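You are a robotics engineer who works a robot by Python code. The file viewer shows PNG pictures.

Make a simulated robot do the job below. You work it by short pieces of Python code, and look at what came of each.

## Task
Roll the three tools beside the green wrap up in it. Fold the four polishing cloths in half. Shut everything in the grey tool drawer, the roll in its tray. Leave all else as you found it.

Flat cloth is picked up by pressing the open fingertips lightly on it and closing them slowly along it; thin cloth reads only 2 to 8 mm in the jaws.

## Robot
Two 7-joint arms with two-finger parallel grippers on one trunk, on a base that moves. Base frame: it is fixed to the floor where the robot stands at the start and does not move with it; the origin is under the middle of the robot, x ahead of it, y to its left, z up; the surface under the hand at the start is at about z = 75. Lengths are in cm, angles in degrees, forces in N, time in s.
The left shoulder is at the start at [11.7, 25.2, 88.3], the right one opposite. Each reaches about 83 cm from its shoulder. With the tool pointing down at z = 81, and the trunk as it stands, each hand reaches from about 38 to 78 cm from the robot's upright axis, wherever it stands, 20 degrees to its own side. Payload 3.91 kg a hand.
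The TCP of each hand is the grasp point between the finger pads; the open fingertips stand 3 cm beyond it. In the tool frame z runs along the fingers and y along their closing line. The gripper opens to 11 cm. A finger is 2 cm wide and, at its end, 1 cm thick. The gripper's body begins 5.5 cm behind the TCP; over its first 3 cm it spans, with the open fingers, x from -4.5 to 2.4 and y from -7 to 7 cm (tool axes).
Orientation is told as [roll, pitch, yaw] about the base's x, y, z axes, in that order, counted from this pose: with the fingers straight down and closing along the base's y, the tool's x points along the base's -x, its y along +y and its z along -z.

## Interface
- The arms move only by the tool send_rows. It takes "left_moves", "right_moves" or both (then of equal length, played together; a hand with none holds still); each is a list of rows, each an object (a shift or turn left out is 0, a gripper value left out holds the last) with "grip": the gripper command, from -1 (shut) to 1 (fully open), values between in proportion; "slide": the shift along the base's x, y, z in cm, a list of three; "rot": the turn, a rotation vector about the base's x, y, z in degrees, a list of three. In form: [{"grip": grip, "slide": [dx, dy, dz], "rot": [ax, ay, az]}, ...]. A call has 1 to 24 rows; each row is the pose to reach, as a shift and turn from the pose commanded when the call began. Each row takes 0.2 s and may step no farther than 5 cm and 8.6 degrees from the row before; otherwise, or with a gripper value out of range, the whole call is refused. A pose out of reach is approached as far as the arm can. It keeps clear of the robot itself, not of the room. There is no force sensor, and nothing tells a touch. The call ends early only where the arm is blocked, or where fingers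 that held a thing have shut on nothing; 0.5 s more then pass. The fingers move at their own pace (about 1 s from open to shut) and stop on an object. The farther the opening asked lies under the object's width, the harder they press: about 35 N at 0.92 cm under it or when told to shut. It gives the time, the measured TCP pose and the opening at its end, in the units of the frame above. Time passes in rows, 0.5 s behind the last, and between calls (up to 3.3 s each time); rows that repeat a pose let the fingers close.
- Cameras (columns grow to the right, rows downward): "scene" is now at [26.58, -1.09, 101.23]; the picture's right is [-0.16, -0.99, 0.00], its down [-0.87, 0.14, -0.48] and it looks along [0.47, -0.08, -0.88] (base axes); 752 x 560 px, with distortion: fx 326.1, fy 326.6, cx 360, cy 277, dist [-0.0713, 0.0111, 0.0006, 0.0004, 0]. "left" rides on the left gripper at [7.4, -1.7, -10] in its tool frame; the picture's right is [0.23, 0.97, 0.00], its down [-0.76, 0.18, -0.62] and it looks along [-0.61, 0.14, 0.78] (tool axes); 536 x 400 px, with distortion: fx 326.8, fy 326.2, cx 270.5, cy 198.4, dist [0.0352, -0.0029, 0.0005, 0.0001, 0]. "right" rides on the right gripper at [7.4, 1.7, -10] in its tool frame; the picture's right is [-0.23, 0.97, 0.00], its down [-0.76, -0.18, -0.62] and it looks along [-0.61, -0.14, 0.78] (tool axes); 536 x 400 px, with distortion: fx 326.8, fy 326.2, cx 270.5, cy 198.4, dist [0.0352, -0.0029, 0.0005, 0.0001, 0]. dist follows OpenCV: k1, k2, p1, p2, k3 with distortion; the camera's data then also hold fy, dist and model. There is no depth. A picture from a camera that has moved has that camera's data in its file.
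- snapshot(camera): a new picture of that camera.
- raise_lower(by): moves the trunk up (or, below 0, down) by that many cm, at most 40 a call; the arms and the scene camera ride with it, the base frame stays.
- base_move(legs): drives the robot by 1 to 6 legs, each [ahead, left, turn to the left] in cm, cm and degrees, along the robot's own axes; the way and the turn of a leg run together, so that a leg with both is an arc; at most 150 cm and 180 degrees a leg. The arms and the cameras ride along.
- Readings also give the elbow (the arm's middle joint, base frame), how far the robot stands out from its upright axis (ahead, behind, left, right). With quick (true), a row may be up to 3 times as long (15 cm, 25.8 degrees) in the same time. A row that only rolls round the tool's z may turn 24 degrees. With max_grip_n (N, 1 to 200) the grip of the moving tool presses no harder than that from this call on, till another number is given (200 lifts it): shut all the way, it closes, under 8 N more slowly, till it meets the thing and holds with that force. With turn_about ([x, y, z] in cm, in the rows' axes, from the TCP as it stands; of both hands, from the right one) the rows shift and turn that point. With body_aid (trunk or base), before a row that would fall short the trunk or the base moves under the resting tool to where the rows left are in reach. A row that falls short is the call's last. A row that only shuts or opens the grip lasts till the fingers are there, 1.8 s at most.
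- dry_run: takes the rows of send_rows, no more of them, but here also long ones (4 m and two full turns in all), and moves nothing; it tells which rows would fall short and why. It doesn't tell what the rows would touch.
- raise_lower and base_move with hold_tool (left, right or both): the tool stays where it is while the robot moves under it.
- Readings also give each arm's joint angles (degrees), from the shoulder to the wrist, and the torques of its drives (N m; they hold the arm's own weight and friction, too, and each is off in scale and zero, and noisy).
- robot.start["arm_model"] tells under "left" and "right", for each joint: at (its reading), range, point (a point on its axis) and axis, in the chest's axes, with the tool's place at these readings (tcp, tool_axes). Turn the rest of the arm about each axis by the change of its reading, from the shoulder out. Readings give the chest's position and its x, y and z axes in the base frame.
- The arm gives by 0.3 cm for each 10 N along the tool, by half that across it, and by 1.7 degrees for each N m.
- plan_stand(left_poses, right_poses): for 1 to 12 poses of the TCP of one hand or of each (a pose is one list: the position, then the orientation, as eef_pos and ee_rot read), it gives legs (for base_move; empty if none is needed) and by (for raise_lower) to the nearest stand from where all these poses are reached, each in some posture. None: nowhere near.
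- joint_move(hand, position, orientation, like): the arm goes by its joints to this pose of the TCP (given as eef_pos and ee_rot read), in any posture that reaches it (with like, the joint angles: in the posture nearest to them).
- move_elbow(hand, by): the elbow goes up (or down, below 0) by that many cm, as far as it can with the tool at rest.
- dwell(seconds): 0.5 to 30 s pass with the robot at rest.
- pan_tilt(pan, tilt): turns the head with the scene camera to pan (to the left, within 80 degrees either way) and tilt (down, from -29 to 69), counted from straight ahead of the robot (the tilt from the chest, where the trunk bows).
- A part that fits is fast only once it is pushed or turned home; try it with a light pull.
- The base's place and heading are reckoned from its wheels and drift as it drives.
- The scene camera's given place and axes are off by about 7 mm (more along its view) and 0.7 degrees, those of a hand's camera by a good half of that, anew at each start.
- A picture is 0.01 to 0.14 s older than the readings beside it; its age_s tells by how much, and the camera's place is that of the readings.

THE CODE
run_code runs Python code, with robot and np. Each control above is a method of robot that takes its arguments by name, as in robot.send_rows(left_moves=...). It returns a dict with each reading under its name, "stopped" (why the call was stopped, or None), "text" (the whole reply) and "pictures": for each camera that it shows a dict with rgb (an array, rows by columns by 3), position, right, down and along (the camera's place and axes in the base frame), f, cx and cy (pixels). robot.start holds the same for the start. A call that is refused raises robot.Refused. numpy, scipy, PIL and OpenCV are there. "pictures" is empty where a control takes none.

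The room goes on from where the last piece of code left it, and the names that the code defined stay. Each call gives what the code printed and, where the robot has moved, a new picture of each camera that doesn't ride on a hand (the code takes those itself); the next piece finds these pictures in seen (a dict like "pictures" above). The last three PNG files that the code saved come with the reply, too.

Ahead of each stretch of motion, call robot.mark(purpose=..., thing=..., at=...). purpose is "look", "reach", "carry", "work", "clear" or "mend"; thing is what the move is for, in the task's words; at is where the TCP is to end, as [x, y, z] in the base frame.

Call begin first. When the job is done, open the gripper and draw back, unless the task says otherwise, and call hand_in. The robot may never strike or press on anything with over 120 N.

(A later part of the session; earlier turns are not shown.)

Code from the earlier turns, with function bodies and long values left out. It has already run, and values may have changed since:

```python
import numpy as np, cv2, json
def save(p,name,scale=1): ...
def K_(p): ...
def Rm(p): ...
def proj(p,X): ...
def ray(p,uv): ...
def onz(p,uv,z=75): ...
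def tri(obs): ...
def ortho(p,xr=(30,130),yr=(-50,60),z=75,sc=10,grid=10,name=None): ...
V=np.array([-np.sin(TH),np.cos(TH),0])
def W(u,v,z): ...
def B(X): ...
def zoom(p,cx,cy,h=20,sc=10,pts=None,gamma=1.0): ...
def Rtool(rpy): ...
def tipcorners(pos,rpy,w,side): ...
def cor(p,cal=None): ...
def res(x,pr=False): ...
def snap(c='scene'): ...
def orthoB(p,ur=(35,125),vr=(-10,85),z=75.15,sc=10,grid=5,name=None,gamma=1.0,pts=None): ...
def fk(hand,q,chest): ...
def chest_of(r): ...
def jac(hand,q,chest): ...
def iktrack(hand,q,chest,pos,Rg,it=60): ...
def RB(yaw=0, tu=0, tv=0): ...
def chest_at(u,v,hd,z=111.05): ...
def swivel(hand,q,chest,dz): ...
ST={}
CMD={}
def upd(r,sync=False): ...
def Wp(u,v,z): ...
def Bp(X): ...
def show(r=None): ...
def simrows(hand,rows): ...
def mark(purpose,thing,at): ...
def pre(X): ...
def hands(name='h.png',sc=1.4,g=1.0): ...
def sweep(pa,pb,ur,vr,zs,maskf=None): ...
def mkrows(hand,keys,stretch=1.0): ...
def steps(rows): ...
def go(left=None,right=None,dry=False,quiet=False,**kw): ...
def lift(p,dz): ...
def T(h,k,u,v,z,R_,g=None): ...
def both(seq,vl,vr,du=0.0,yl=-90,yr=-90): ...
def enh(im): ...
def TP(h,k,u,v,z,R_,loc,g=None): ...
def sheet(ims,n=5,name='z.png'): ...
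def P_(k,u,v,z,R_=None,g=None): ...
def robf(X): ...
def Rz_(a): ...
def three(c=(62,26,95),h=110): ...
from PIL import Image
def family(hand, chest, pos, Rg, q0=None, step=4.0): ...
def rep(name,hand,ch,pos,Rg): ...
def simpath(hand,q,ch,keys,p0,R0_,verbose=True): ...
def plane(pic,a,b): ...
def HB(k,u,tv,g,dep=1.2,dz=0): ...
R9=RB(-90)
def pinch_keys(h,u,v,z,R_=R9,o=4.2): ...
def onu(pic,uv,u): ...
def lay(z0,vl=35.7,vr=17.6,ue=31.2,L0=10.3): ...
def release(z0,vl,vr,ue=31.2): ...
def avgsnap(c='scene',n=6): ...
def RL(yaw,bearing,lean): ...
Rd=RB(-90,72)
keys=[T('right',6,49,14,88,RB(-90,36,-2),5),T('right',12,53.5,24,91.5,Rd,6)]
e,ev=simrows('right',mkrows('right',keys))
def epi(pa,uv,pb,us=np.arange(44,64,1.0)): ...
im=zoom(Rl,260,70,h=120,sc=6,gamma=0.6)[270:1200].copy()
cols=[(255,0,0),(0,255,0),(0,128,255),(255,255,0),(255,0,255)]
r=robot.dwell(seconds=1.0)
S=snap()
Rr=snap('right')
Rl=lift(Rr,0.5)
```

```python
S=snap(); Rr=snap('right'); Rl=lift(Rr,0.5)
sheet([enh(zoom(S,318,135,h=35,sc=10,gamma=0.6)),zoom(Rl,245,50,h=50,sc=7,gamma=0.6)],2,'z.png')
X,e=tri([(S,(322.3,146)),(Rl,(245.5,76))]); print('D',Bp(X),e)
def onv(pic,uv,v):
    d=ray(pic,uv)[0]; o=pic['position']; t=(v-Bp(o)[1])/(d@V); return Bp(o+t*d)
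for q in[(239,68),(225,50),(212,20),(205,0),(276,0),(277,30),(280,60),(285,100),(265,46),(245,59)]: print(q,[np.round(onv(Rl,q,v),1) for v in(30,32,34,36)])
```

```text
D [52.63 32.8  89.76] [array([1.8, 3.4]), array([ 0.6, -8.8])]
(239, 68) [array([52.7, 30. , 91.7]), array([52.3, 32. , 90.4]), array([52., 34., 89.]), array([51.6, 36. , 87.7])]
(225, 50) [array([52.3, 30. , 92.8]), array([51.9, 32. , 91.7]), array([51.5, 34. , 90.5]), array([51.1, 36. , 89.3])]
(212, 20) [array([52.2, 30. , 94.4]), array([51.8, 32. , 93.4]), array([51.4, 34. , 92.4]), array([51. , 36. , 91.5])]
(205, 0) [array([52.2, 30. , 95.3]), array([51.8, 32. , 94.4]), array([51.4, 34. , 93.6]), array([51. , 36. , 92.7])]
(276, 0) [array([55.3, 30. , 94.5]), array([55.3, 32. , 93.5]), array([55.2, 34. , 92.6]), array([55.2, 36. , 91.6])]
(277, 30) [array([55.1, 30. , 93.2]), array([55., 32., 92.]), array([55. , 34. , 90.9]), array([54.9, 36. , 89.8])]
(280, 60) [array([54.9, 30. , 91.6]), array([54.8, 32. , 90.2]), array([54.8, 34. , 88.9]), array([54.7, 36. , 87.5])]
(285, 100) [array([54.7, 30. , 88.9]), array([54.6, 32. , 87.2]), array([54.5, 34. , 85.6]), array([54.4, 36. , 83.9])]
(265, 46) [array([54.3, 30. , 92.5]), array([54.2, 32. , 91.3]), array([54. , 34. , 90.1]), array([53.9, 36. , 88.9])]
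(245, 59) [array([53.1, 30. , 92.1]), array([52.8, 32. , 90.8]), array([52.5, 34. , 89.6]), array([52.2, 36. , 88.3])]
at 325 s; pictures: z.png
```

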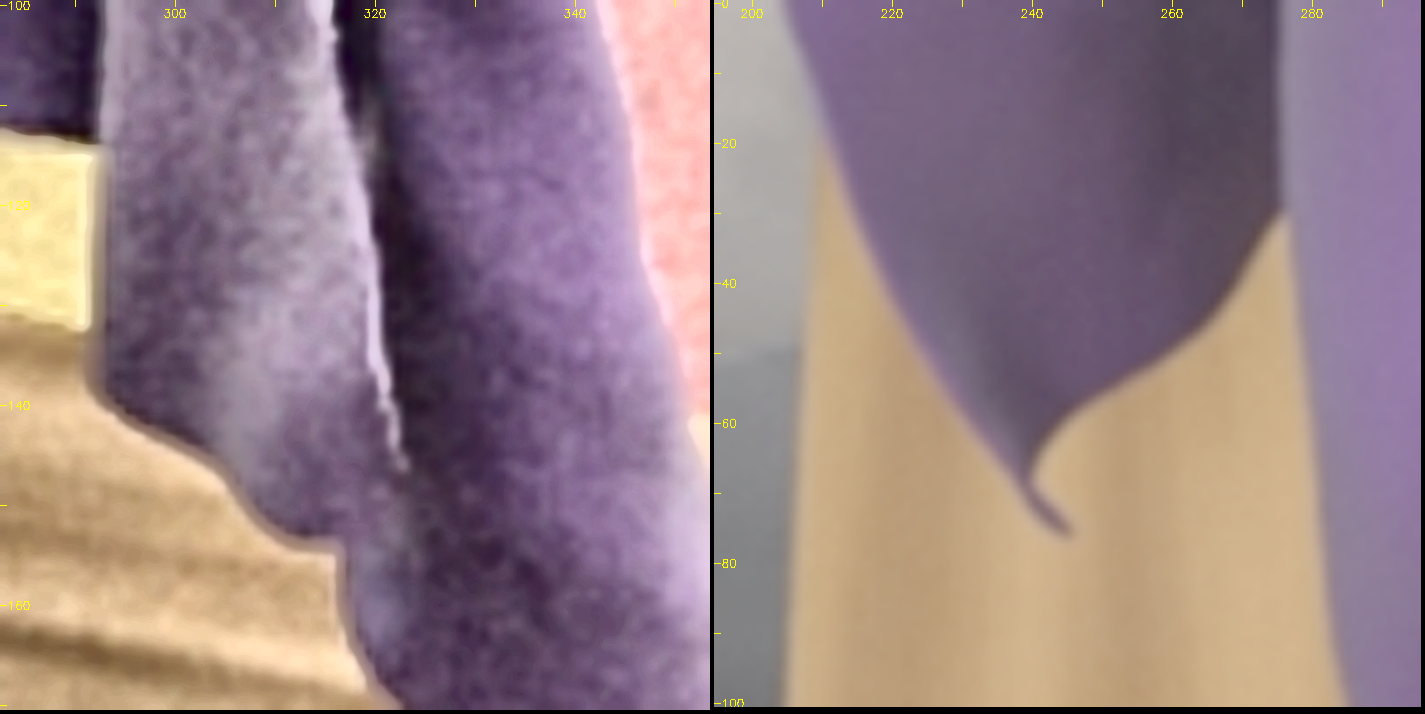

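```python
X,e=tri([(S,(323,154)),(Rl,(245.5,76))]); print('D',Bp(X),e)
mark('reach','purple polishing cloth',Wp(52.2,32,91.5))
go(right=[T('right',4,52.2,30,91.9,Rd,3.2),T('right',8,52.2,35.0,90.5,Rd,3.0)],quiet=True)
Ra_=snap('right')
go(right=[T('right',4,52.2,35.0,90.5,Rd,0),T('right',5,52.2,35.0,90.5,Rd,0)],max_grip_n=25)
S=snap(); Rr=snap('right')
save(enh(zoom(S,320,110,h=110,sc=4,gamma=0.6)),'s.png')
sheet([zoom(x,260,110,h=130,sc=3,gamma=0.6) for x in (Ra_,Rr)],2,'h.png')
```

```text
D [52.41 32.94 89.09] [array([0.1, 0.2]), array([ 0. , -0.4])]
l tcp [ 53.97  35.02 113.2 ] d [-0.03  0.02 -0.07] rot err 0.6 w 0.22 elb [ 30.2  49.  118.5] q [ 148   19  -84   52  101 -116 -143] tq [20.   -0.18  5.94  0.65  0.01 -0.1   0.08]
r tcp [52.16 32.16 90.85] d [-0.04  0.01 -0.11] rot err 0.3 w 0.2 elb [32.3 -9.2 93. ] q [101   4 -66  66 -68  45 -54] tq [17.51 -2.8  10.52  5.75  0.81 -0.59  0.12]
t 330.1 stopped None chest [5.45, 14.75, 105.74]
at 331 s; pictures: scene, s.png, h.png
```

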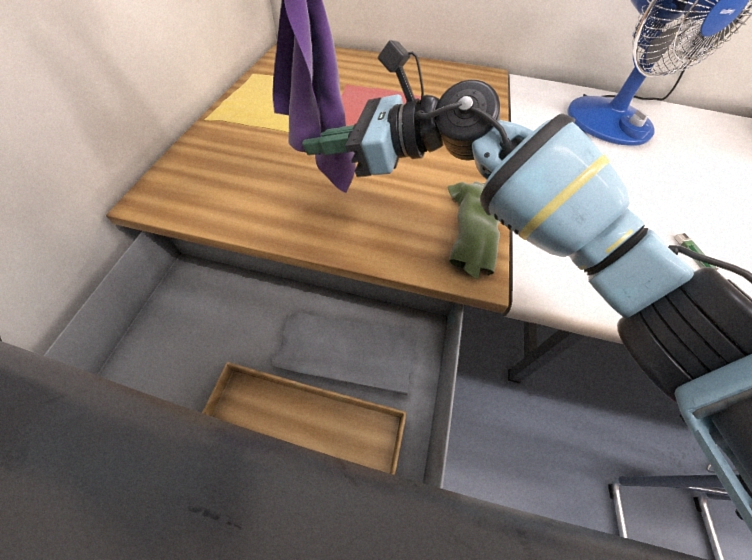

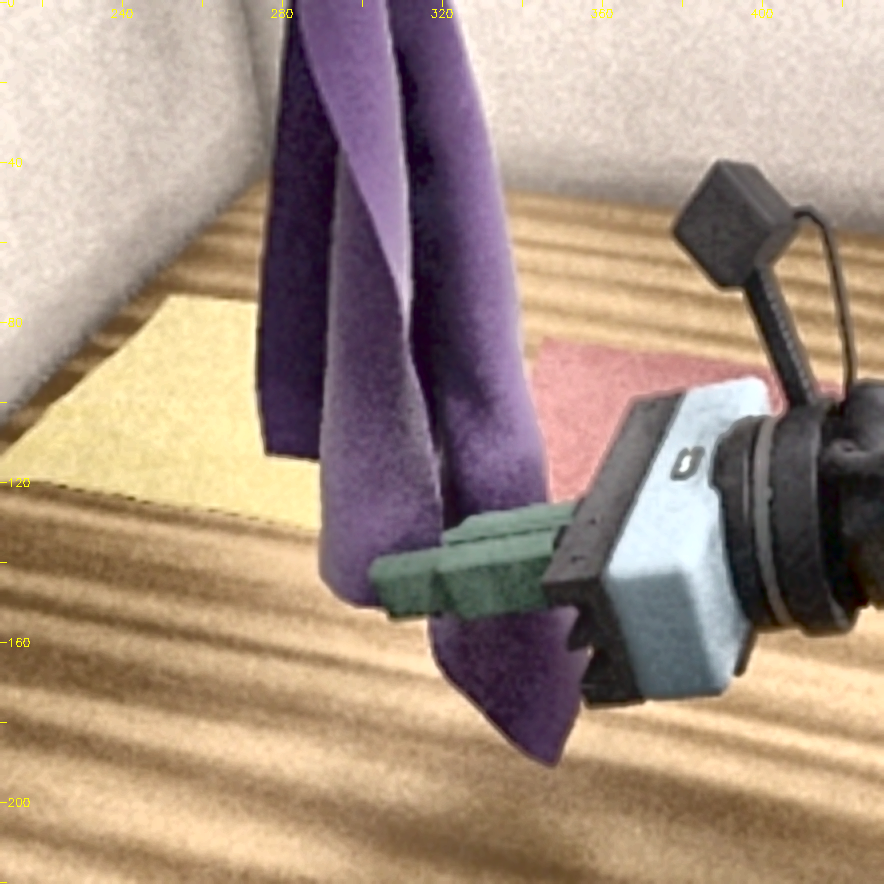

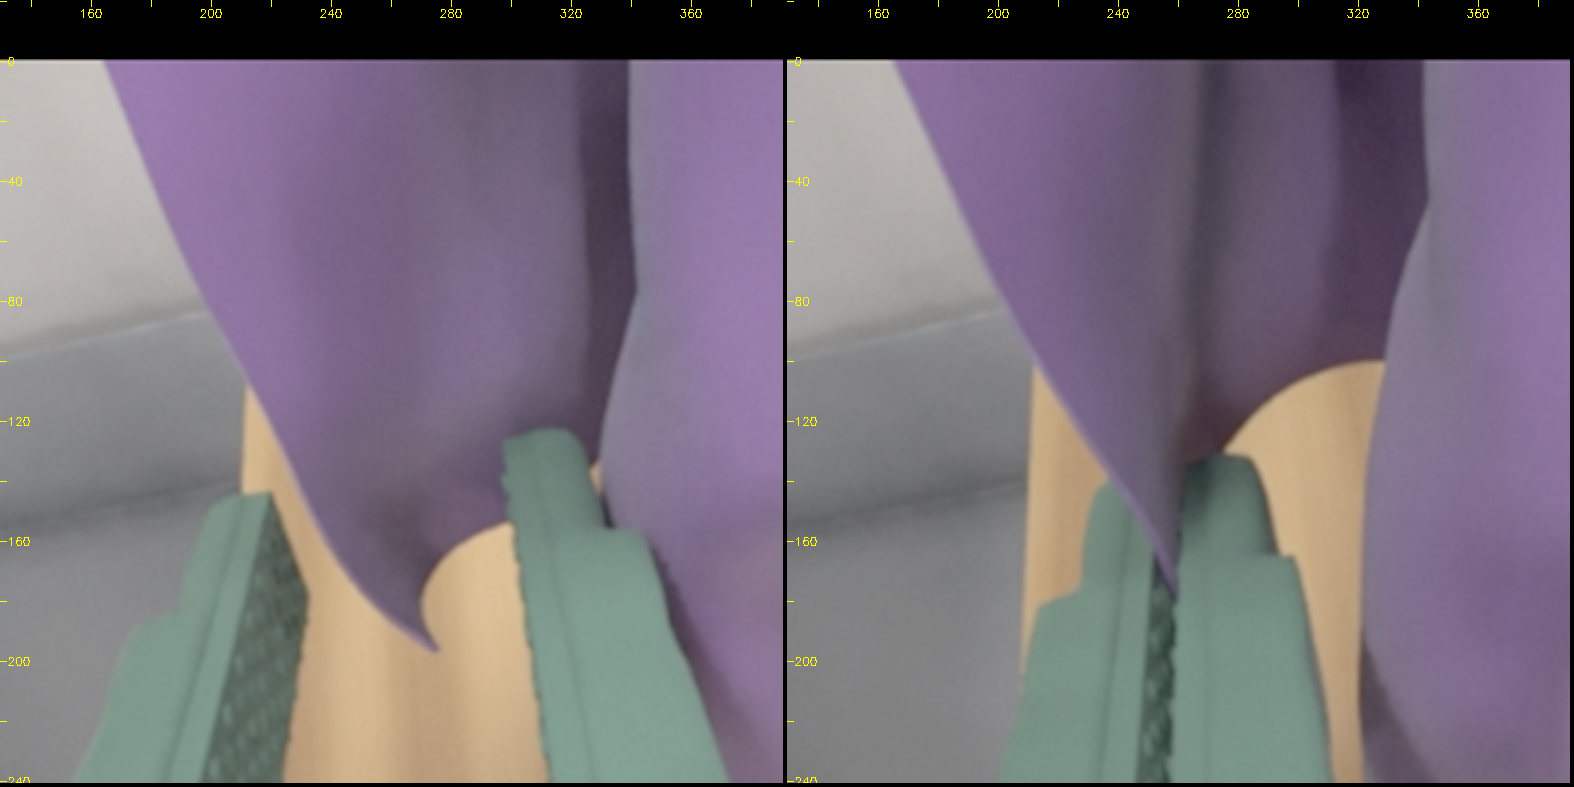

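```python
mark('work','purple polishing cloth',Wp(69,25.6,103))
kl=[];kr=[]
N=22
for t in(0.25,0.5,0.75,1.0):
    phi=np.radians(95*t); rad=19.5-1.6*np.sin(np.pi*t)-0.4*t
    c=np.array([53.1+15.9*t**1.3,35-9.4*t,100.25+1.2*t+2.2*np.sin(np.pi*t)])
    rel=np.array([1.8*(1-t),rad*np.sin(phi),rad*np.cos(phi)])
    a=c+rel/2; b=c-rel/2
    kl.append(T('left',N*t,*a,RB(-180+90*min(1,t*1.15),-33*t,-45*t),0))
    kr.append(T('right',N*t,*b,RB(-90,72*(1-t),-45*t),0))
go(left=kl,right=kr,dry=True)
```

```text
left sim: rows 22 step 1.5 cm 5.9 deg err 0.0 max elbow v 59.0 min z 104 limit margin 1 end q [118.  37. -63.  69.  90. -59. -76.]
right sim: rows 22 step 1.5 cm 4.5 deg err 0.0 max elbow v -6.7 min z 94 limit margin 23 end q [ 140.    0.  -97.   54. -110.   69.  -31.]
dry: every row is in reach
at 331 s; pictures: scene
```

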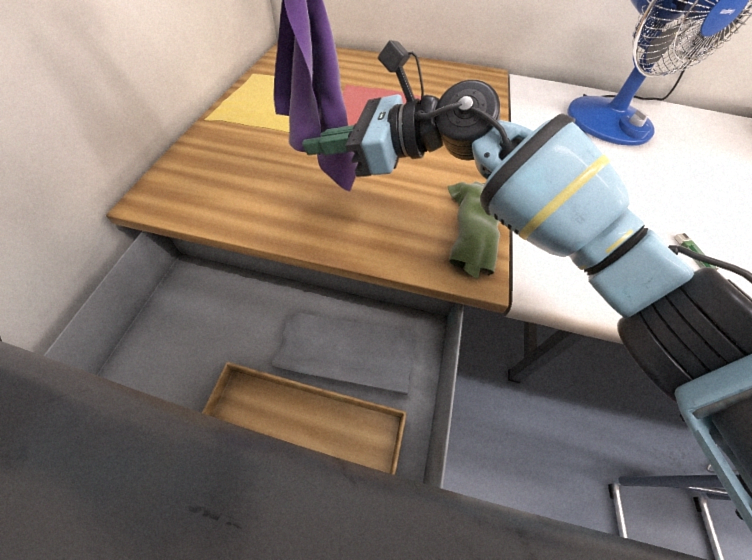

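```python
go(left=kl,right=kr)
S=snap(); L=snap('left'); Rr=snap('right')
save(enh(zoom(S,375,110,h=110,sc=4,gamma=0.6)),'s.png')
sheet([zoom(x,268,200,h=265,sc=1.5,gamma=0.7)[95:700] for x in (L,Rr)],2,'h.png')
```

```text
l tcp [ 67.21  36.7  102.62] d [-0.01 -0.05 -0.05] rot err 0.2 w 0.22 elb [ 28.6  59.4 106.2] q [125  38 -76  69  99 -52 -77] tq [20.86  0.91  8.29  2.11 -0.07  0.61  0.11]
r tcp [ 66.95  16.09 103.9 ] d [ 0.07  0.   -0.03] rot err 0.4 w 0.2 elb [ 33.   -6.7 113.8] q [ 140    0  -96   54 -111   69  -31] tq [18.82  0.13  9.25 -1.21 -0.37 -0.35  0.17]
t 336.8 stopped None chest [5.44, 14.74, 105.73]
at 338 s; pictures: scene, s.png, h.png
```

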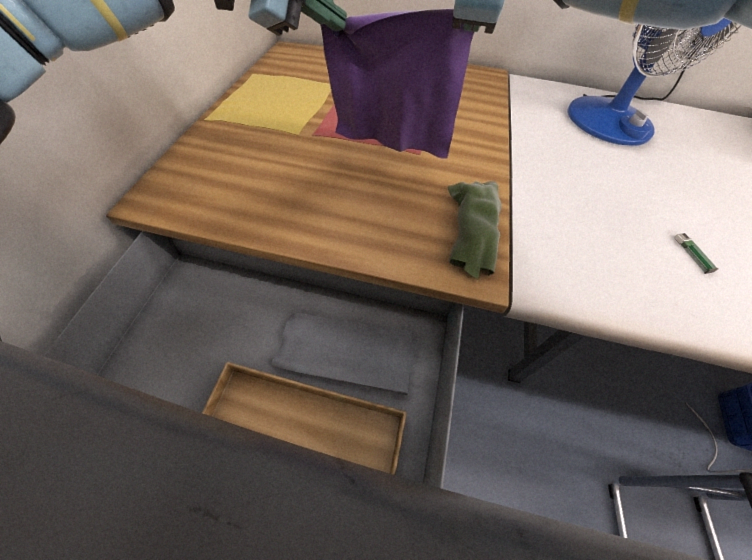

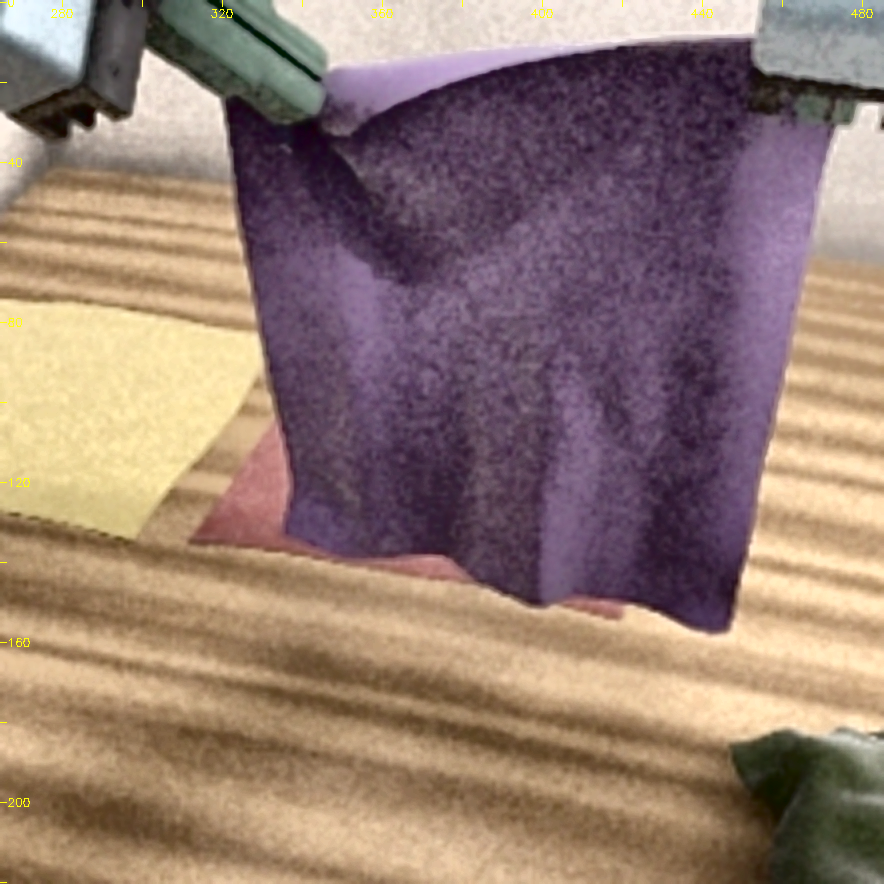

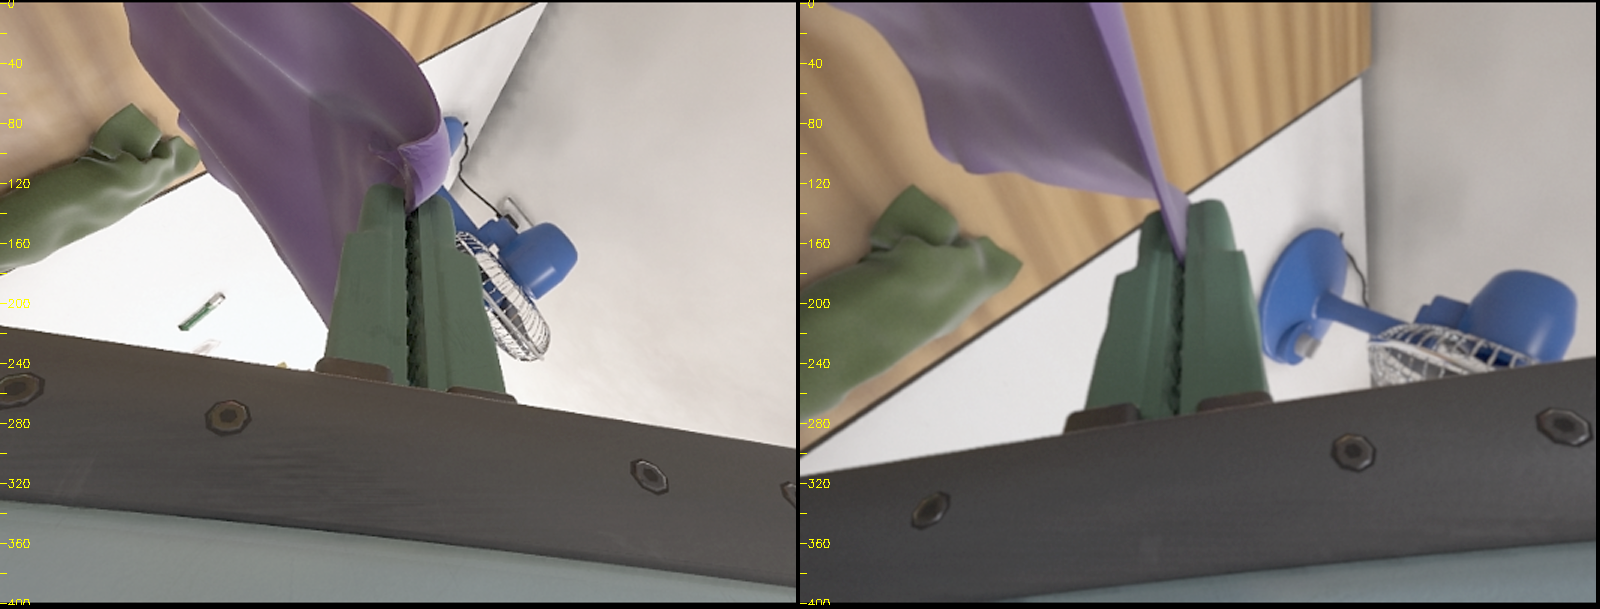

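```python
for q in[(336,133),(446,157),(400,151)]: print(q,onu(S,q,69.5))
def LT(k,u,z,tu,tv,g,v=36.7): return T('left',k,u,v,z,RB(-90,tu,tv),g)
def RT(k,u,z,tv,g,v=16.9): return T('right',k,u,v,z,RB(-90,0,tv),g)
kl=[LT(4,71.5,98.2,-33,-49,0),LT(10,65,89.5,-33,-47,0),LT(16,56,81,-31,-40,0),LT(21,49.8,77.4,-28,-32,0)]
kr=[RT(4,71.3,99.8,-49,0),RT(10,63.9,90.7,-47,0),RT(16,54.4,81.3,-40,0),RT(21,48.1,76.9,-32,0)]
for h,k in(('left',kl),('right',kr)): e,ev=simrows(h,mkrows(h,k)); assert e<0.5 and ev<66.5
go(left=kl,right=kr)
S=snap(); L=snap('left'); Rr=snap('right')
save(enh(zoom(S,360,200,h=110,sc=4,gamma=0.6)),'s.png')
sheet([zoom(x,268,200,h=265,sc=1.5,gamma=0.7)[95:700] for x in (L,Rr)],2,'h.png')
```

```text
(336, 133) [69.5  36.86 81.38]
(446, 157) [69.5  15.11 80.26]
(400, 151) [69.5  23.94 79.77]
left sim: rows 21 step 2.2 cm 2.0 deg err 0.0 max elbow v 68.9 min z 99 limit margin 31 end q [106.  62. -87. 113.  71. -40. -43.]
Traceback (most recent call last):
  File "code128", line 6, in <module>
    for h,k in(('left',kl),('right',kr)): e,ev=simrows(h,mkrows(h,k)); assert e<0.5 and ev<66.5
                                                                              ^^^^^^^^^^^^^^^^^
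AssertionError
at 338 s; pictures: none, as the robot has not moved
```

```python
kl=[LT(4,71.5,96.6,-32,-49,0),LT(10,64.5,88.3,-26,-43,0),LT(16,55.8,80.6,-17,-32,0),LT(21,49.4,77.2,-10,-24,0)]
kr=[RT(4,71.3,98.2,-49,0),RT(10,63.5,89.5,-47,0),RT(16,54.3,80.9,-40,0),RT(21,47.9,76.9,-32,0)]
for h,k in(('left',kl),('right',kr)): e,ev=simrows(h,mkrows(h,k)); assert e<0.5 and ev<66.5
go(left=kl,right=kr)
S=snap(); L=snap('left'); Rr=snap('right')
save(enh(zoom(S,360,200,h=110,sc=4,gamma=0.6)),'s.png')
sheet([zoom(x,268,200,h=265,sc=1.5,gamma=0.7)[95:700] for x in (L,Rr)],2,'h.png')
```

```text
left sim: rows 21 step 2.1 cm 2.6 deg err 0.0 max elbow v 65.6 min z 101 limit margin 31 end q [115.  53. -93. 113.  65. -63. -26.]
right sim: rows 21 step 2.3 cm 1.9 deg err 0.0 max elbow v -5.5 min z 105 limit margin 21 end q [ 125.   10. -108.  102. -125.   76.   11.]
l tcp [48.23 37.15 80.07] d [ 0.03 -0.07 -0.1 ] rot err 0.4 w 0.22 elb [ 23.1  65.6 101.3] q [115  53 -93 113  65 -63 -26] tq [15.63  3.33  8.52  1.41 -0.42 -0.43  0.06]
r tcp [46.32 16.92 78.86] d [ 0.01  0.02 -0.11] rot err 0.3 w 0.2 elb [ 34.3 -12.2 105.1] q [ 126   10 -109  102 -125   75   12] tq [15.37  0.15 10.83  0.38 -0.05  0.69  0.19]
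t 343.1 stopped None chest [5.45, 14.76, 105.74]
at 343 s; pictures: scene, s.png, h.png
```

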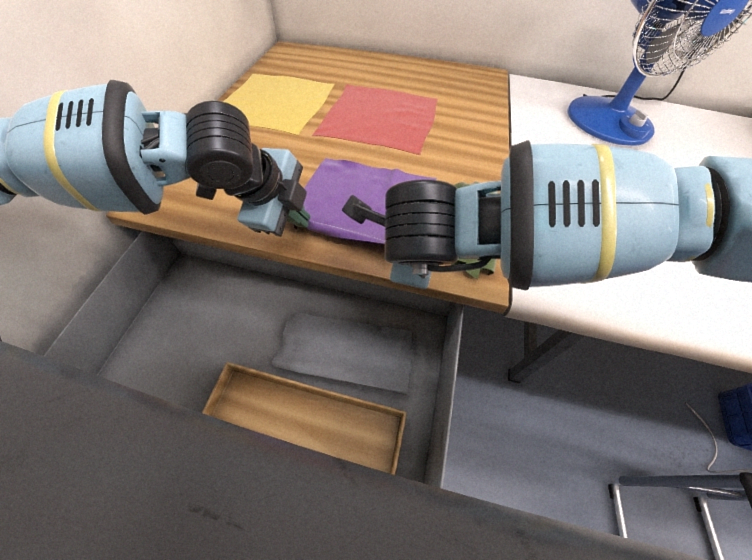

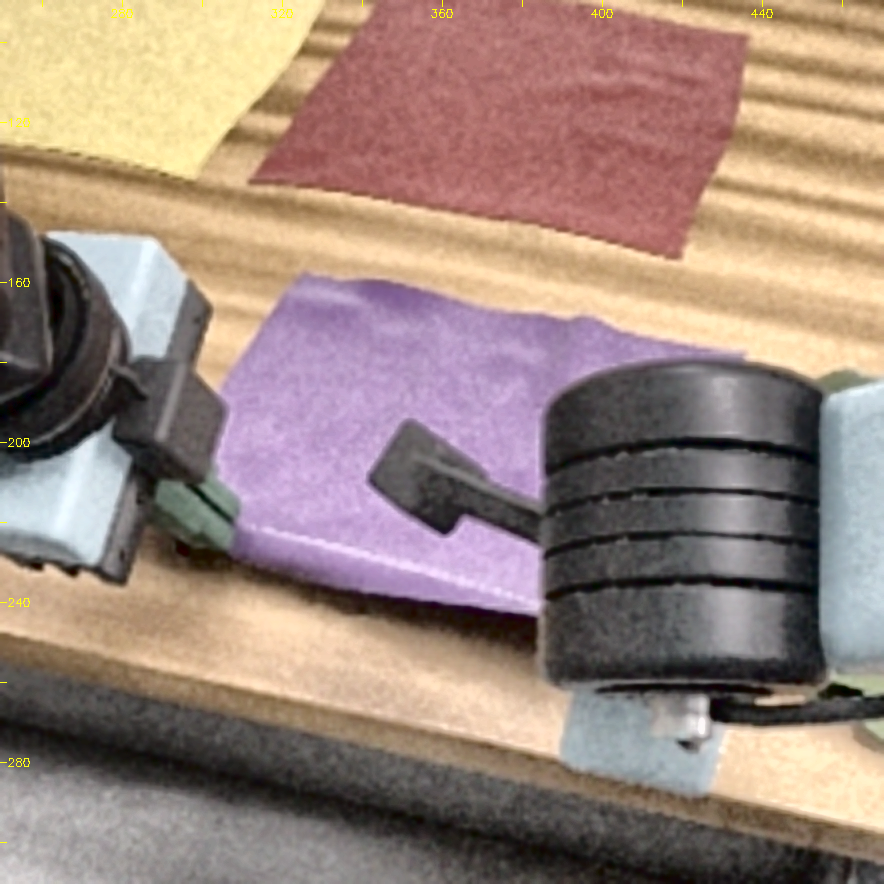

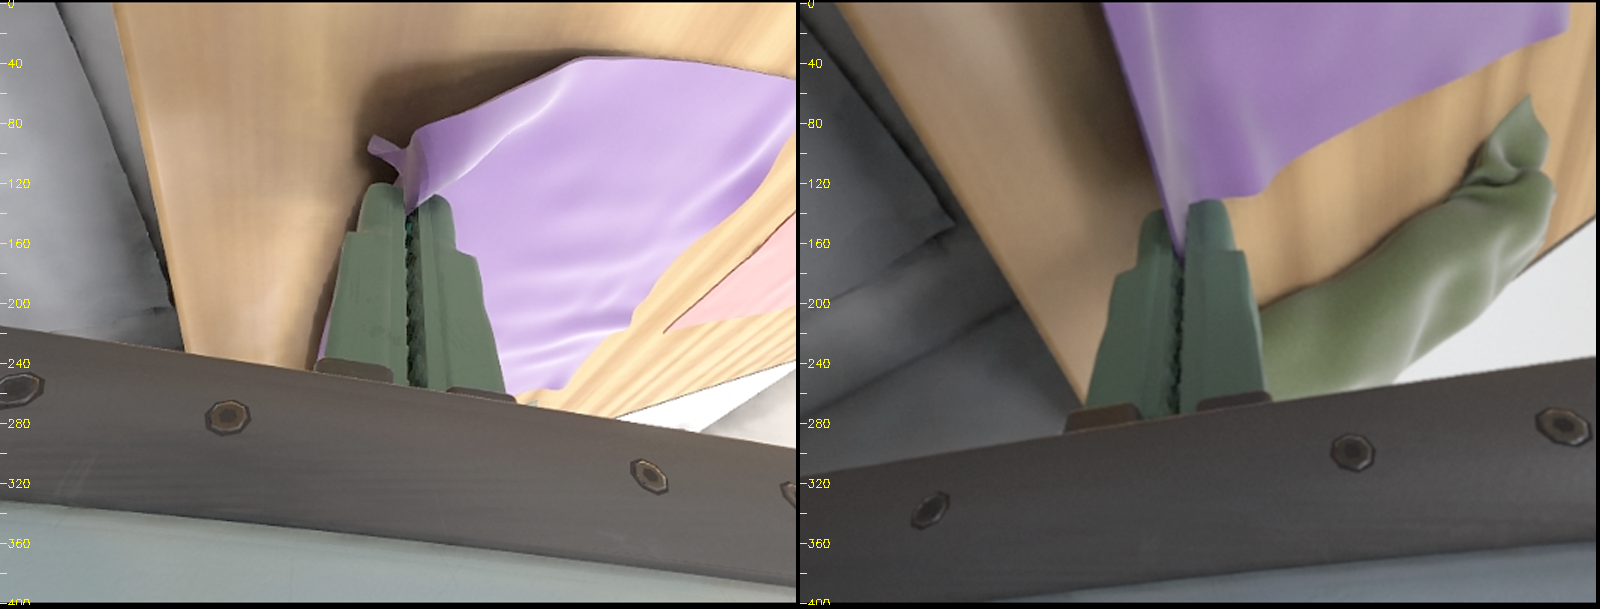

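```python
mark('reach','purple polishing cloth',Wp(57.5,27,81))
kl=[LT(3,48.2,77.3,-8,-20,2.6),LT(6,47.2,78.8,-4,-14,3.4),LT(9,48.5,82,0,-6,4.2),LT(14,55,82,0,0,4.2,v=36.3)]
kr=[RT(3,46.7,77.1,-30,2.6),RT(6,45.6,78.6,-26,3.4),RT(9,47,82,-16,4.2),RT(14,54,82,0,4.2,v=17.5)]
for h,k in(('left',kl),('right',kr)): e,ev=simrows(h,mkrows(h,k)); assert e<0.5 and ev<66.5
go(left=kl,right=kr)
S=avgsnap(n=3); L=snap('left'); Rr=snap('right')
a=orthoB(S,ur=(40,76),vr=(8,44),z=75.2,sc=15,gamma=0.7); b=orthoB(L,ur=(40,76),vr=(8,44),z=75.2,sc=15,gamma=0.8); c=orthoB(lift(Rr,0.5),ur=(40,76),vr=(8,44),z=75.2,sc=15,gamma=0.8); sheet([a,b,c],3,'o.png')
```

```text
left sim: rows 14 step 1.7 cm 3.4 deg err 0.0 max elbow v 65.5 min z 102 limit margin 26 end q [124.  31. -92.  75.  91. -89. -46.]
right sim: rows 14 step 1.9 cm 3.7 deg err 0.0 max elbow v -6.1 min z 105 limit margin 22 end q [125.  -1. -96.  55. -85.  86. -34.]
l tcp [54.92 36.3  85.2 ] d [-0.08 -0.   -0.07] rot err 0.4 w 4.26 elb [ 30.9  55.7 104.6] q [124  31 -91  76  91 -89 -45] tq [20.06  1.12  8.32  1.84 -0.05  0.01  0.1 ]
r tcp [54.01 17.53 84.41] d [ 0.01  0.03 -0.12] rot err 0.3 w 4.2 elb [ 34.2  -6.  105.2] q [125  -1 -96  55 -86  86 -35] tq [18.35 -0.41  9.67  0.9   0.28  0.08  0.19]
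t 346.6 stopped None chest [5.47, 14.76, 105.63]
at 347 s; pictures: scene, o.png
```

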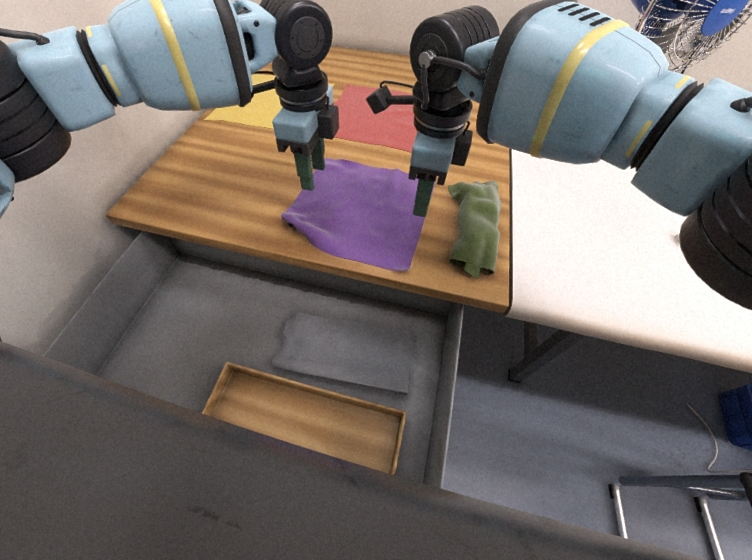

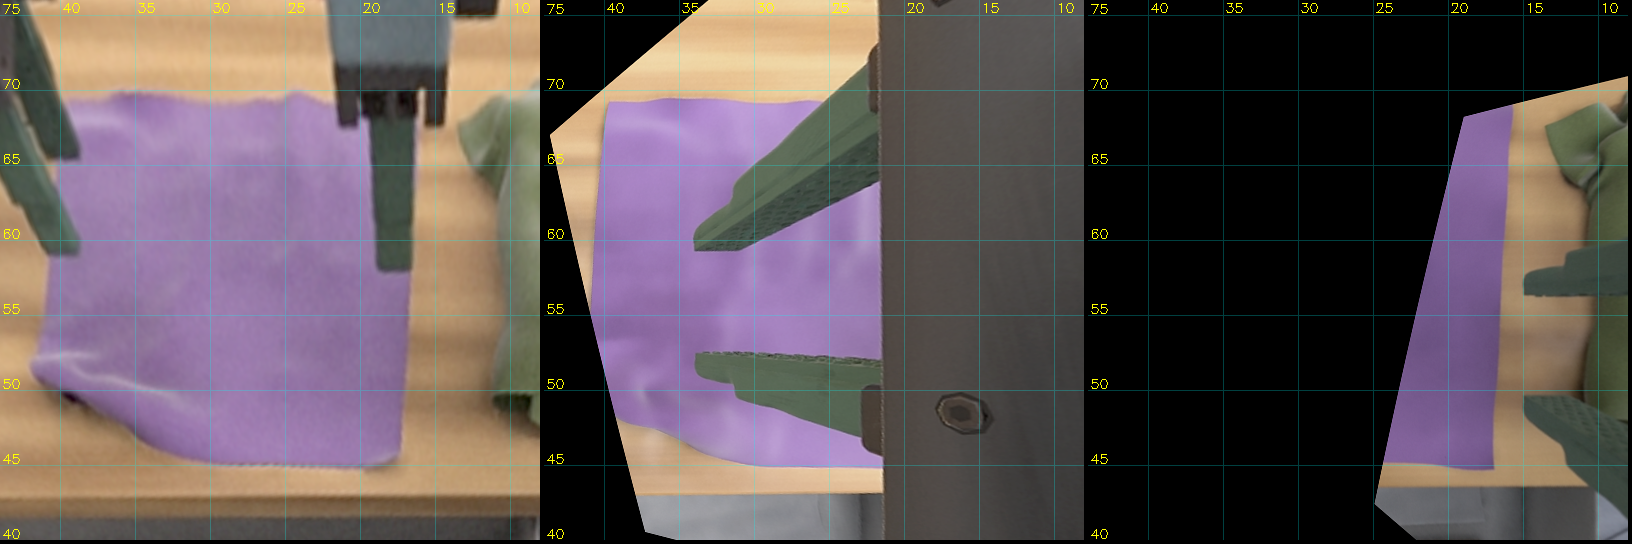

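```python
def fold_pinch(ul,vl,ur,vr,zl=74.8,zr=74.58,n=7):
    kl=[T('left',n-2,ul,vl,75.7,R9,4.2),T('left',n,ul,vl,zl,R9,4.2)]; kr=[T('right',n-2,ur,vr,75.6,R9,4.2),T('right',n,ur,vr,zr,R9,4.2)]
    for h,k in(('left',kl),('right',kr)): e,ev=simrows(h,mkrows(h,k)); assert e<0.5 and ev<66.5
    go(left=kl,right=kr)
    dl=ST['left_eef_pos'][2]-CMD['left'][0][2]; dr=ST['right_eef_pos'][2]-CMD['right'][0][2]
    assert dl>0.1 and dr>0.1
    zl2=zl-(0.42-dl); zr2=zr-(0.42-dr); print(zl2,zr2)
    go(left=pinch_keys('left',ul,vl,zl2),right=pinch_keys('right',ur,vr,zr2),max_grip_n=25)
fold_pinch(57.3,37.4,57.0,19.7)
assert ST['left_width']>0.1 and ST['right_width']>0.1
mark('work','purple polishing cloth',Wp(47,26,92))
kl=[T('left',3,57.2,37.4,77.5,R9,0),T('left',9,54.5,36.8,87.5,R9,0),T('left',13,47,35.2,89.5,R9,0)]
kr=[T('right',3,56.9,19.7,77.5,R9,0),T('right',9,54.3,18.9,87.5,R9,0),T('right',13,47,17.3,89.5,R9,0)]
go(left=kl,right=kr)
S,L,Rr=three((47,26,84),h=100)
```

```text
left sim: rows 7 step 1.7 cm 0.0 deg err 0.0 max elbow v 55.4 min z 101 limit margin 27 end q [117.  28. -93.  66.  88. -82. -52.]
right sim: rows 7 step 1.8 cm 0.0 deg err 0.0 max elbow v 2.0 min z 100 limit margin 8 end q [117. -15. -98.  26. -87.  82. -49.]
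l tcp [57.27 37.38 78.48] d [-0.03 -0.02  0.41] rot err 0.5 w 4.17 elb [ 31.6  53.8 101.5] q [117  28 -93  65  88 -83 -52] tq [16.39 -0.29  5.48  1.73  0.14  0.01  0.11]
r tcp [57.03 19.69 77.52] d [ 0.03 -0.01  0.41] rot err 0.4 w 4.2 elb [ 31.8   2.5 100.7] q [116 -16 -98  24 -88  82 -50] tq [13.87 -2.37  3.44  0.89  0.16 -0.16  0.16]
t 348.8 stopped None chest [5.31, 14.8, 105.81]
74.79 74.57
l tcp [57.24 37.34 78.48] d [-0.06 -0.06  0.42] rot err 0.5 w 0.22 elb [ 31.5  53.9 101.4] q [117  28 -93  66  88 -82 -52] tq [16.57  0.18  5.97  1.93  0.02  0.14  0.1 ]
r tcp [56.98 19.74 77.51] d [-0.02  0.04  0.41] rot err 0.4 w 0.22 elb [ 31.9   2.4 100.7] q [116 -16 -98  24 -88  82 -50] tq [14.41 -1.07  3.28  0.98 -0.08 -0.07  0.21]
t 352.6 stopped None chest [5.3, 14.83, 105.81]
l tcp [47.03 35.17 92.73] d [ 0.03 -0.03 -0.04] rot err 0.4 w 0.22 elb [ 28.4  59.5 108.3] q [131  39 -88  97  97 -96 -32] tq [18.48 -0.44  9.14  1.09  0.03 -0.15  0.07]
r tcp [46.99 17.25 91.99] d [-0.01 -0.05 -0.04] rot err 0.2 w 0.22 elb [ 33.9 -10.7 110. ] q [132   7 -92  78 -81  91 -20] tq [17.55 -0.97 11.09  0.41  0.11  0.1   0.24]
t 355.7 stopped None chest [5.47, 14.75, 105.72]
at 357 s; pictures: scene, s.png, h.png
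```

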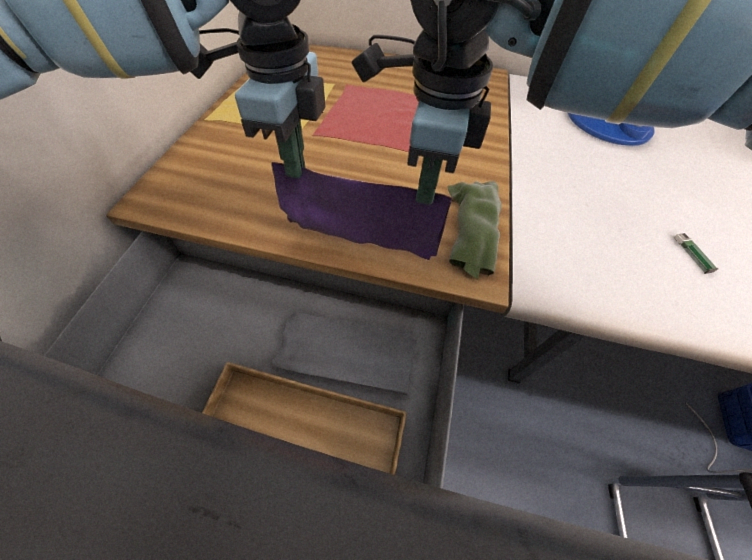

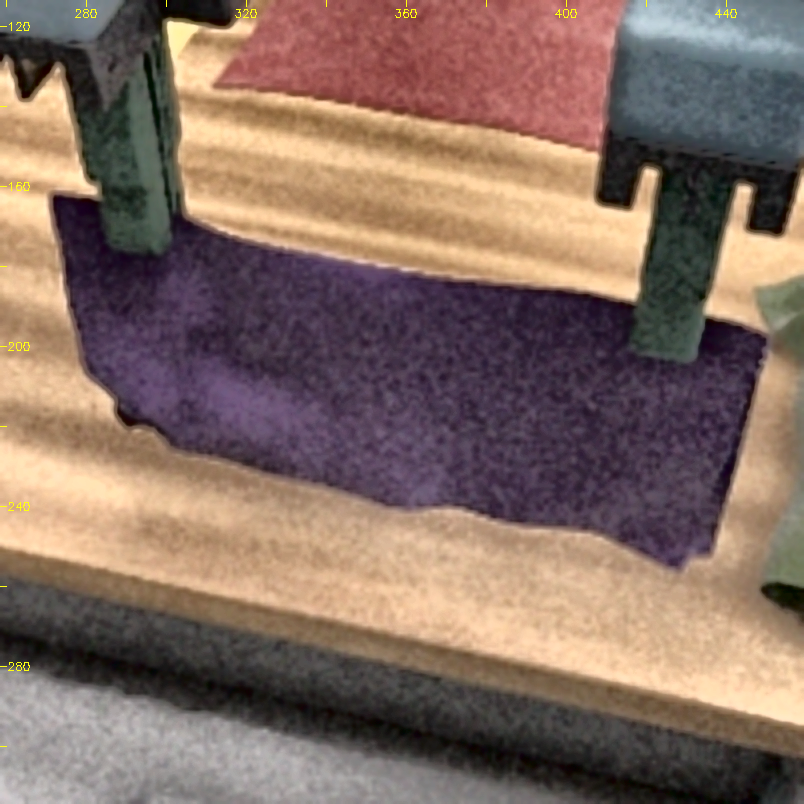

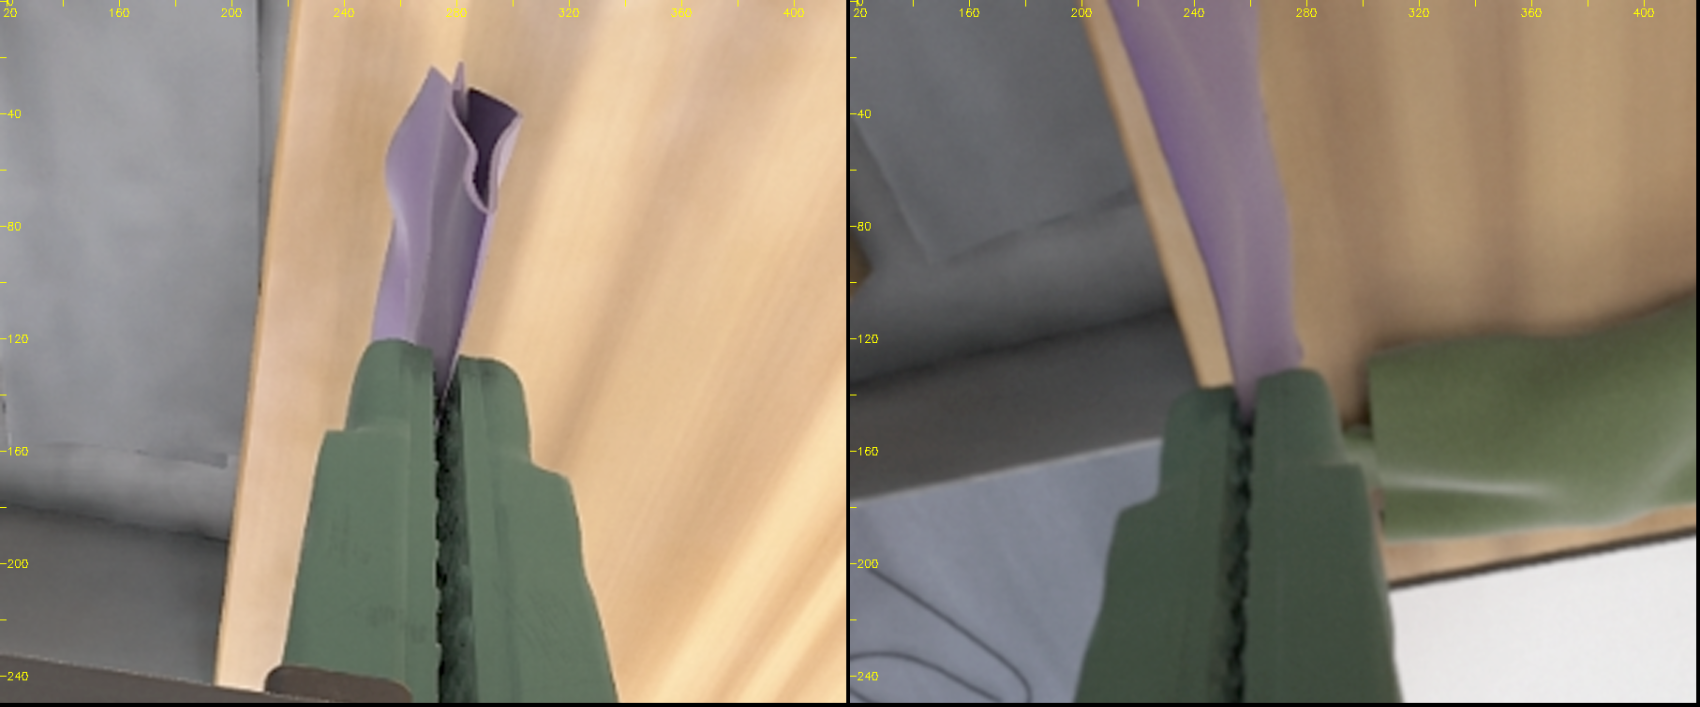

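```python
S=avgsnap(n=5); L=snap('left')
sheet([enh(zoom(S,300,200,h=40,sc=10,gamma=0.45)),zoom(L,280,60,h=50,sc=8,gamma=0.7)],2,'z.png')
for q in[(271.5,162),(280,205),(290,219),(303,226),(360,240),(428,255),(437,251),(451,198)]: print(q,onu(S,q,46.7))
```

```text
(271.5, 162) [46.7  38.12 90.88]
(280, 205) [46.7  38.52 82.89]
(290, 219) [46.7  37.36 80.13]
(303, 226) [46.7  35.29 79.08]
(360, 240) [46.7  25.74 78.62]
(428, 255) [46.7  14.89 78.56]
(437, 251) [46.7  13.78 79.94]
(451, 198) [46.7  14.15 90.45]
at 358 s; pictures: z.png
```

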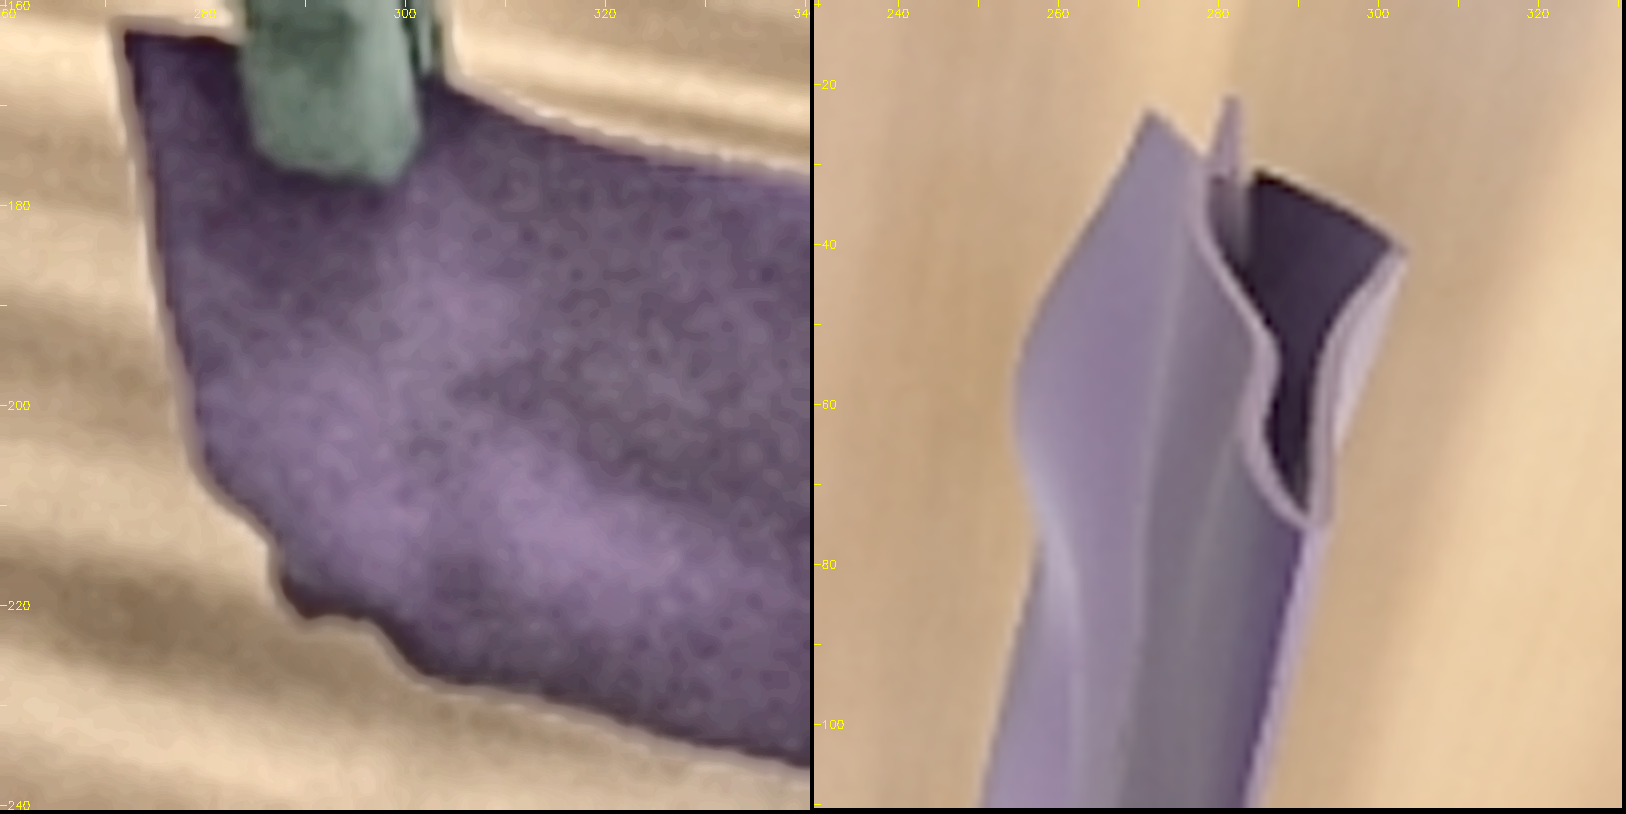

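```python
mark('carry','purple polishing cloth',Wp(29.7,25.2,65.5))
z0=61.1
kl,kr=lay(z0,34.3,16.4,ue=31.3,L0=10.7)
go(left=kl,right=kr,quiet=True)
La=snap('left'); Rra=snap('right')
mark('reach','red polishing cloth',Wp(77,32.8,80))
Rp=RB(-180,0,-54); locp=(-1,0,3)
kl,kr=release(z0,34.3,16.4,ue=31.3)
kl+=[T('left',13,38,34.3,78,RB(-95,0,-16),4.2),T('left',19,56,33.5,84,RB(-130,0,-30),8),TP('left',27,77.5,32.8,78,Rp,locp,11)]
kr+=[T('right',13,36,14,77.5,RB(-90,0,-14),4.2),T('right',19,46,9,83,RB(-90,0,-3),4.2),T('right',27,46,9,83,RB(-90,0,-3),4.2)]
for h,k in(('left',kl),('right',kr)): e,ev=simrows(h,mkrows(h,k)); assert e<0.5 and ev<66.5
go(left=kl,right=kr)
S=avgsnap(n=3); L=snap('left')
sheet([zoom(x,268,200,h=265,sc=1.5,gamma=0.7)[95:700] for x in (La,Rra)],2,'h.png')
a=orthoB(S,ur=(22,50),vr=(5,45),z=61.5,sc=20,gamma=0.6); b=orthoB(L,ur=(68,96),vr=(13,53),z=75.2,sc=20,gamma=0.8); sheet([enh(a),b],2,'o.png')
```

```text
left sim: rows 27 step 3.2 cm 8.0 deg err 0.5 max elbow v 64.9 min z 92 limit margin 1 end q [ 118.   13. -108.   46.   50.  -34. -115.]
Traceback (most recent call last):
  File "code133", line 11, in <module>
    for h,k in(('left',kl),('right',kr)): e,ev=simrows(h,mkrows(h,k)); assert e<0.5 and ev<66.5
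                                                                              ^^^^^^^^^^^^^^^^^
AssertionError
at 363 s; pictures: scene
```

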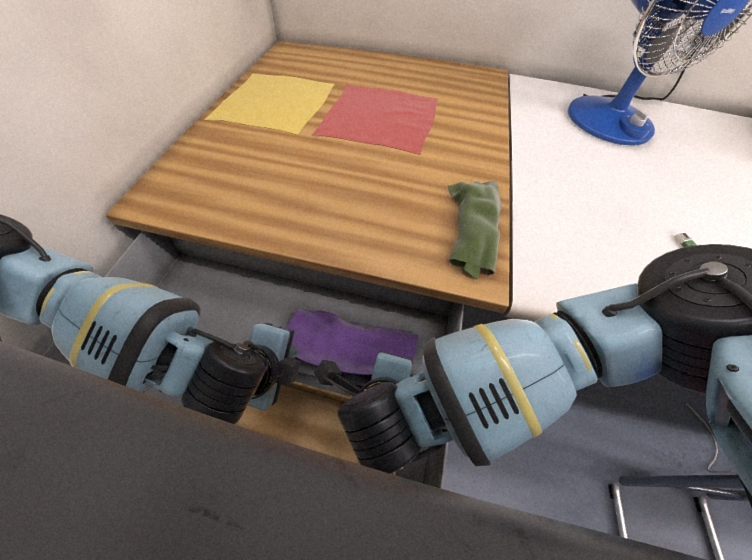

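```python
def release(z0,vl,vr,ue=31.2):
    seq=[(3,ue-0.6,z0+2.1,-29,2.8),(6,ue-1.7,z0+4.2,-24,3.0),(9,ue,z0+8.5,-17,3.6)]
    return both(seq,vl,vr)
kl,kr=release(z0,34.3,16.4,ue=31.3)
kl+=[T('left',13,38,34.3,77.5,RB(-95,0,-12),4.2),T('left',19,56,33.5,84,RB(-130,0,-30),8),TP('left',27,77.5,32.8,78,Rp,locp,11)]
kr+=[T('right',13,36,14,77.5,RB(-90,0,-12),4.2),T('right',19,46,9,83,RB(-90,0,-3),4.2),T('right',27,46,9,83,RB(-90,0,-3),4.2)]
for h,k in(('left',kl),('right',kr)): e,ev=simrows(h,mkrows(h,k)); assert e<0.5 and ev<66.5
go(left=kl,right=kr)
S=avgsnap(n=3); L=snap('left')
sheet([zoom(x,268,200,h=265,sc=1.5,gamma=0.7)[95:700] for x in (La,Rra)],2,'h.png')
a=orthoB(S,ur=(22,50),vr=(5,45),z=61.5,sc=20,gamma=0.6); b=orthoB(L,ur=(68,96),vr=(13,53),z=75.2,sc=20,gamma=0.8); sheet([enh(a),b],2,'o.png')
```

```text
left sim: rows 27 step 3.3 cm 8.1 deg err 0.0 max elbow v 64.5 min z 92 limit margin 5 end q [ 118.   13. -109.   46.   50.  -34. -115.]
right sim: rows 27 step 2.8 cm 2.6 deg err 0.0 max elbow v -8.2 min z 95 limit margin 20 end q [129.  22. -98.  95. -88.  83. -17.]
l tcp [75.7  32.75 80.78] d [ 0.04 -0.05 -0.06] rot err 0.4 w 11.0 elb [ 33.8  45.6 100.8] q [ 118   13 -109   45   51  -34 -115] tq [23.33  1.    6.2   0.48 -0.5   0.13  0.19]
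r tcp [45.83  9.01 85.46] d [-0.01  0.01 -0.07] rot err 0.4 w 4.2 elb [ 32.8 -19.2 107.4] q [129  22 -98  95 -88  83 -17] tq [16.41 -1.45 11.93  0.79  0.21 -0.08  0.18]
t 369.2 stopped None chest [5.45, 14.75, 105.74]
at 369 s; pictures: scene, h.png, o.png
```

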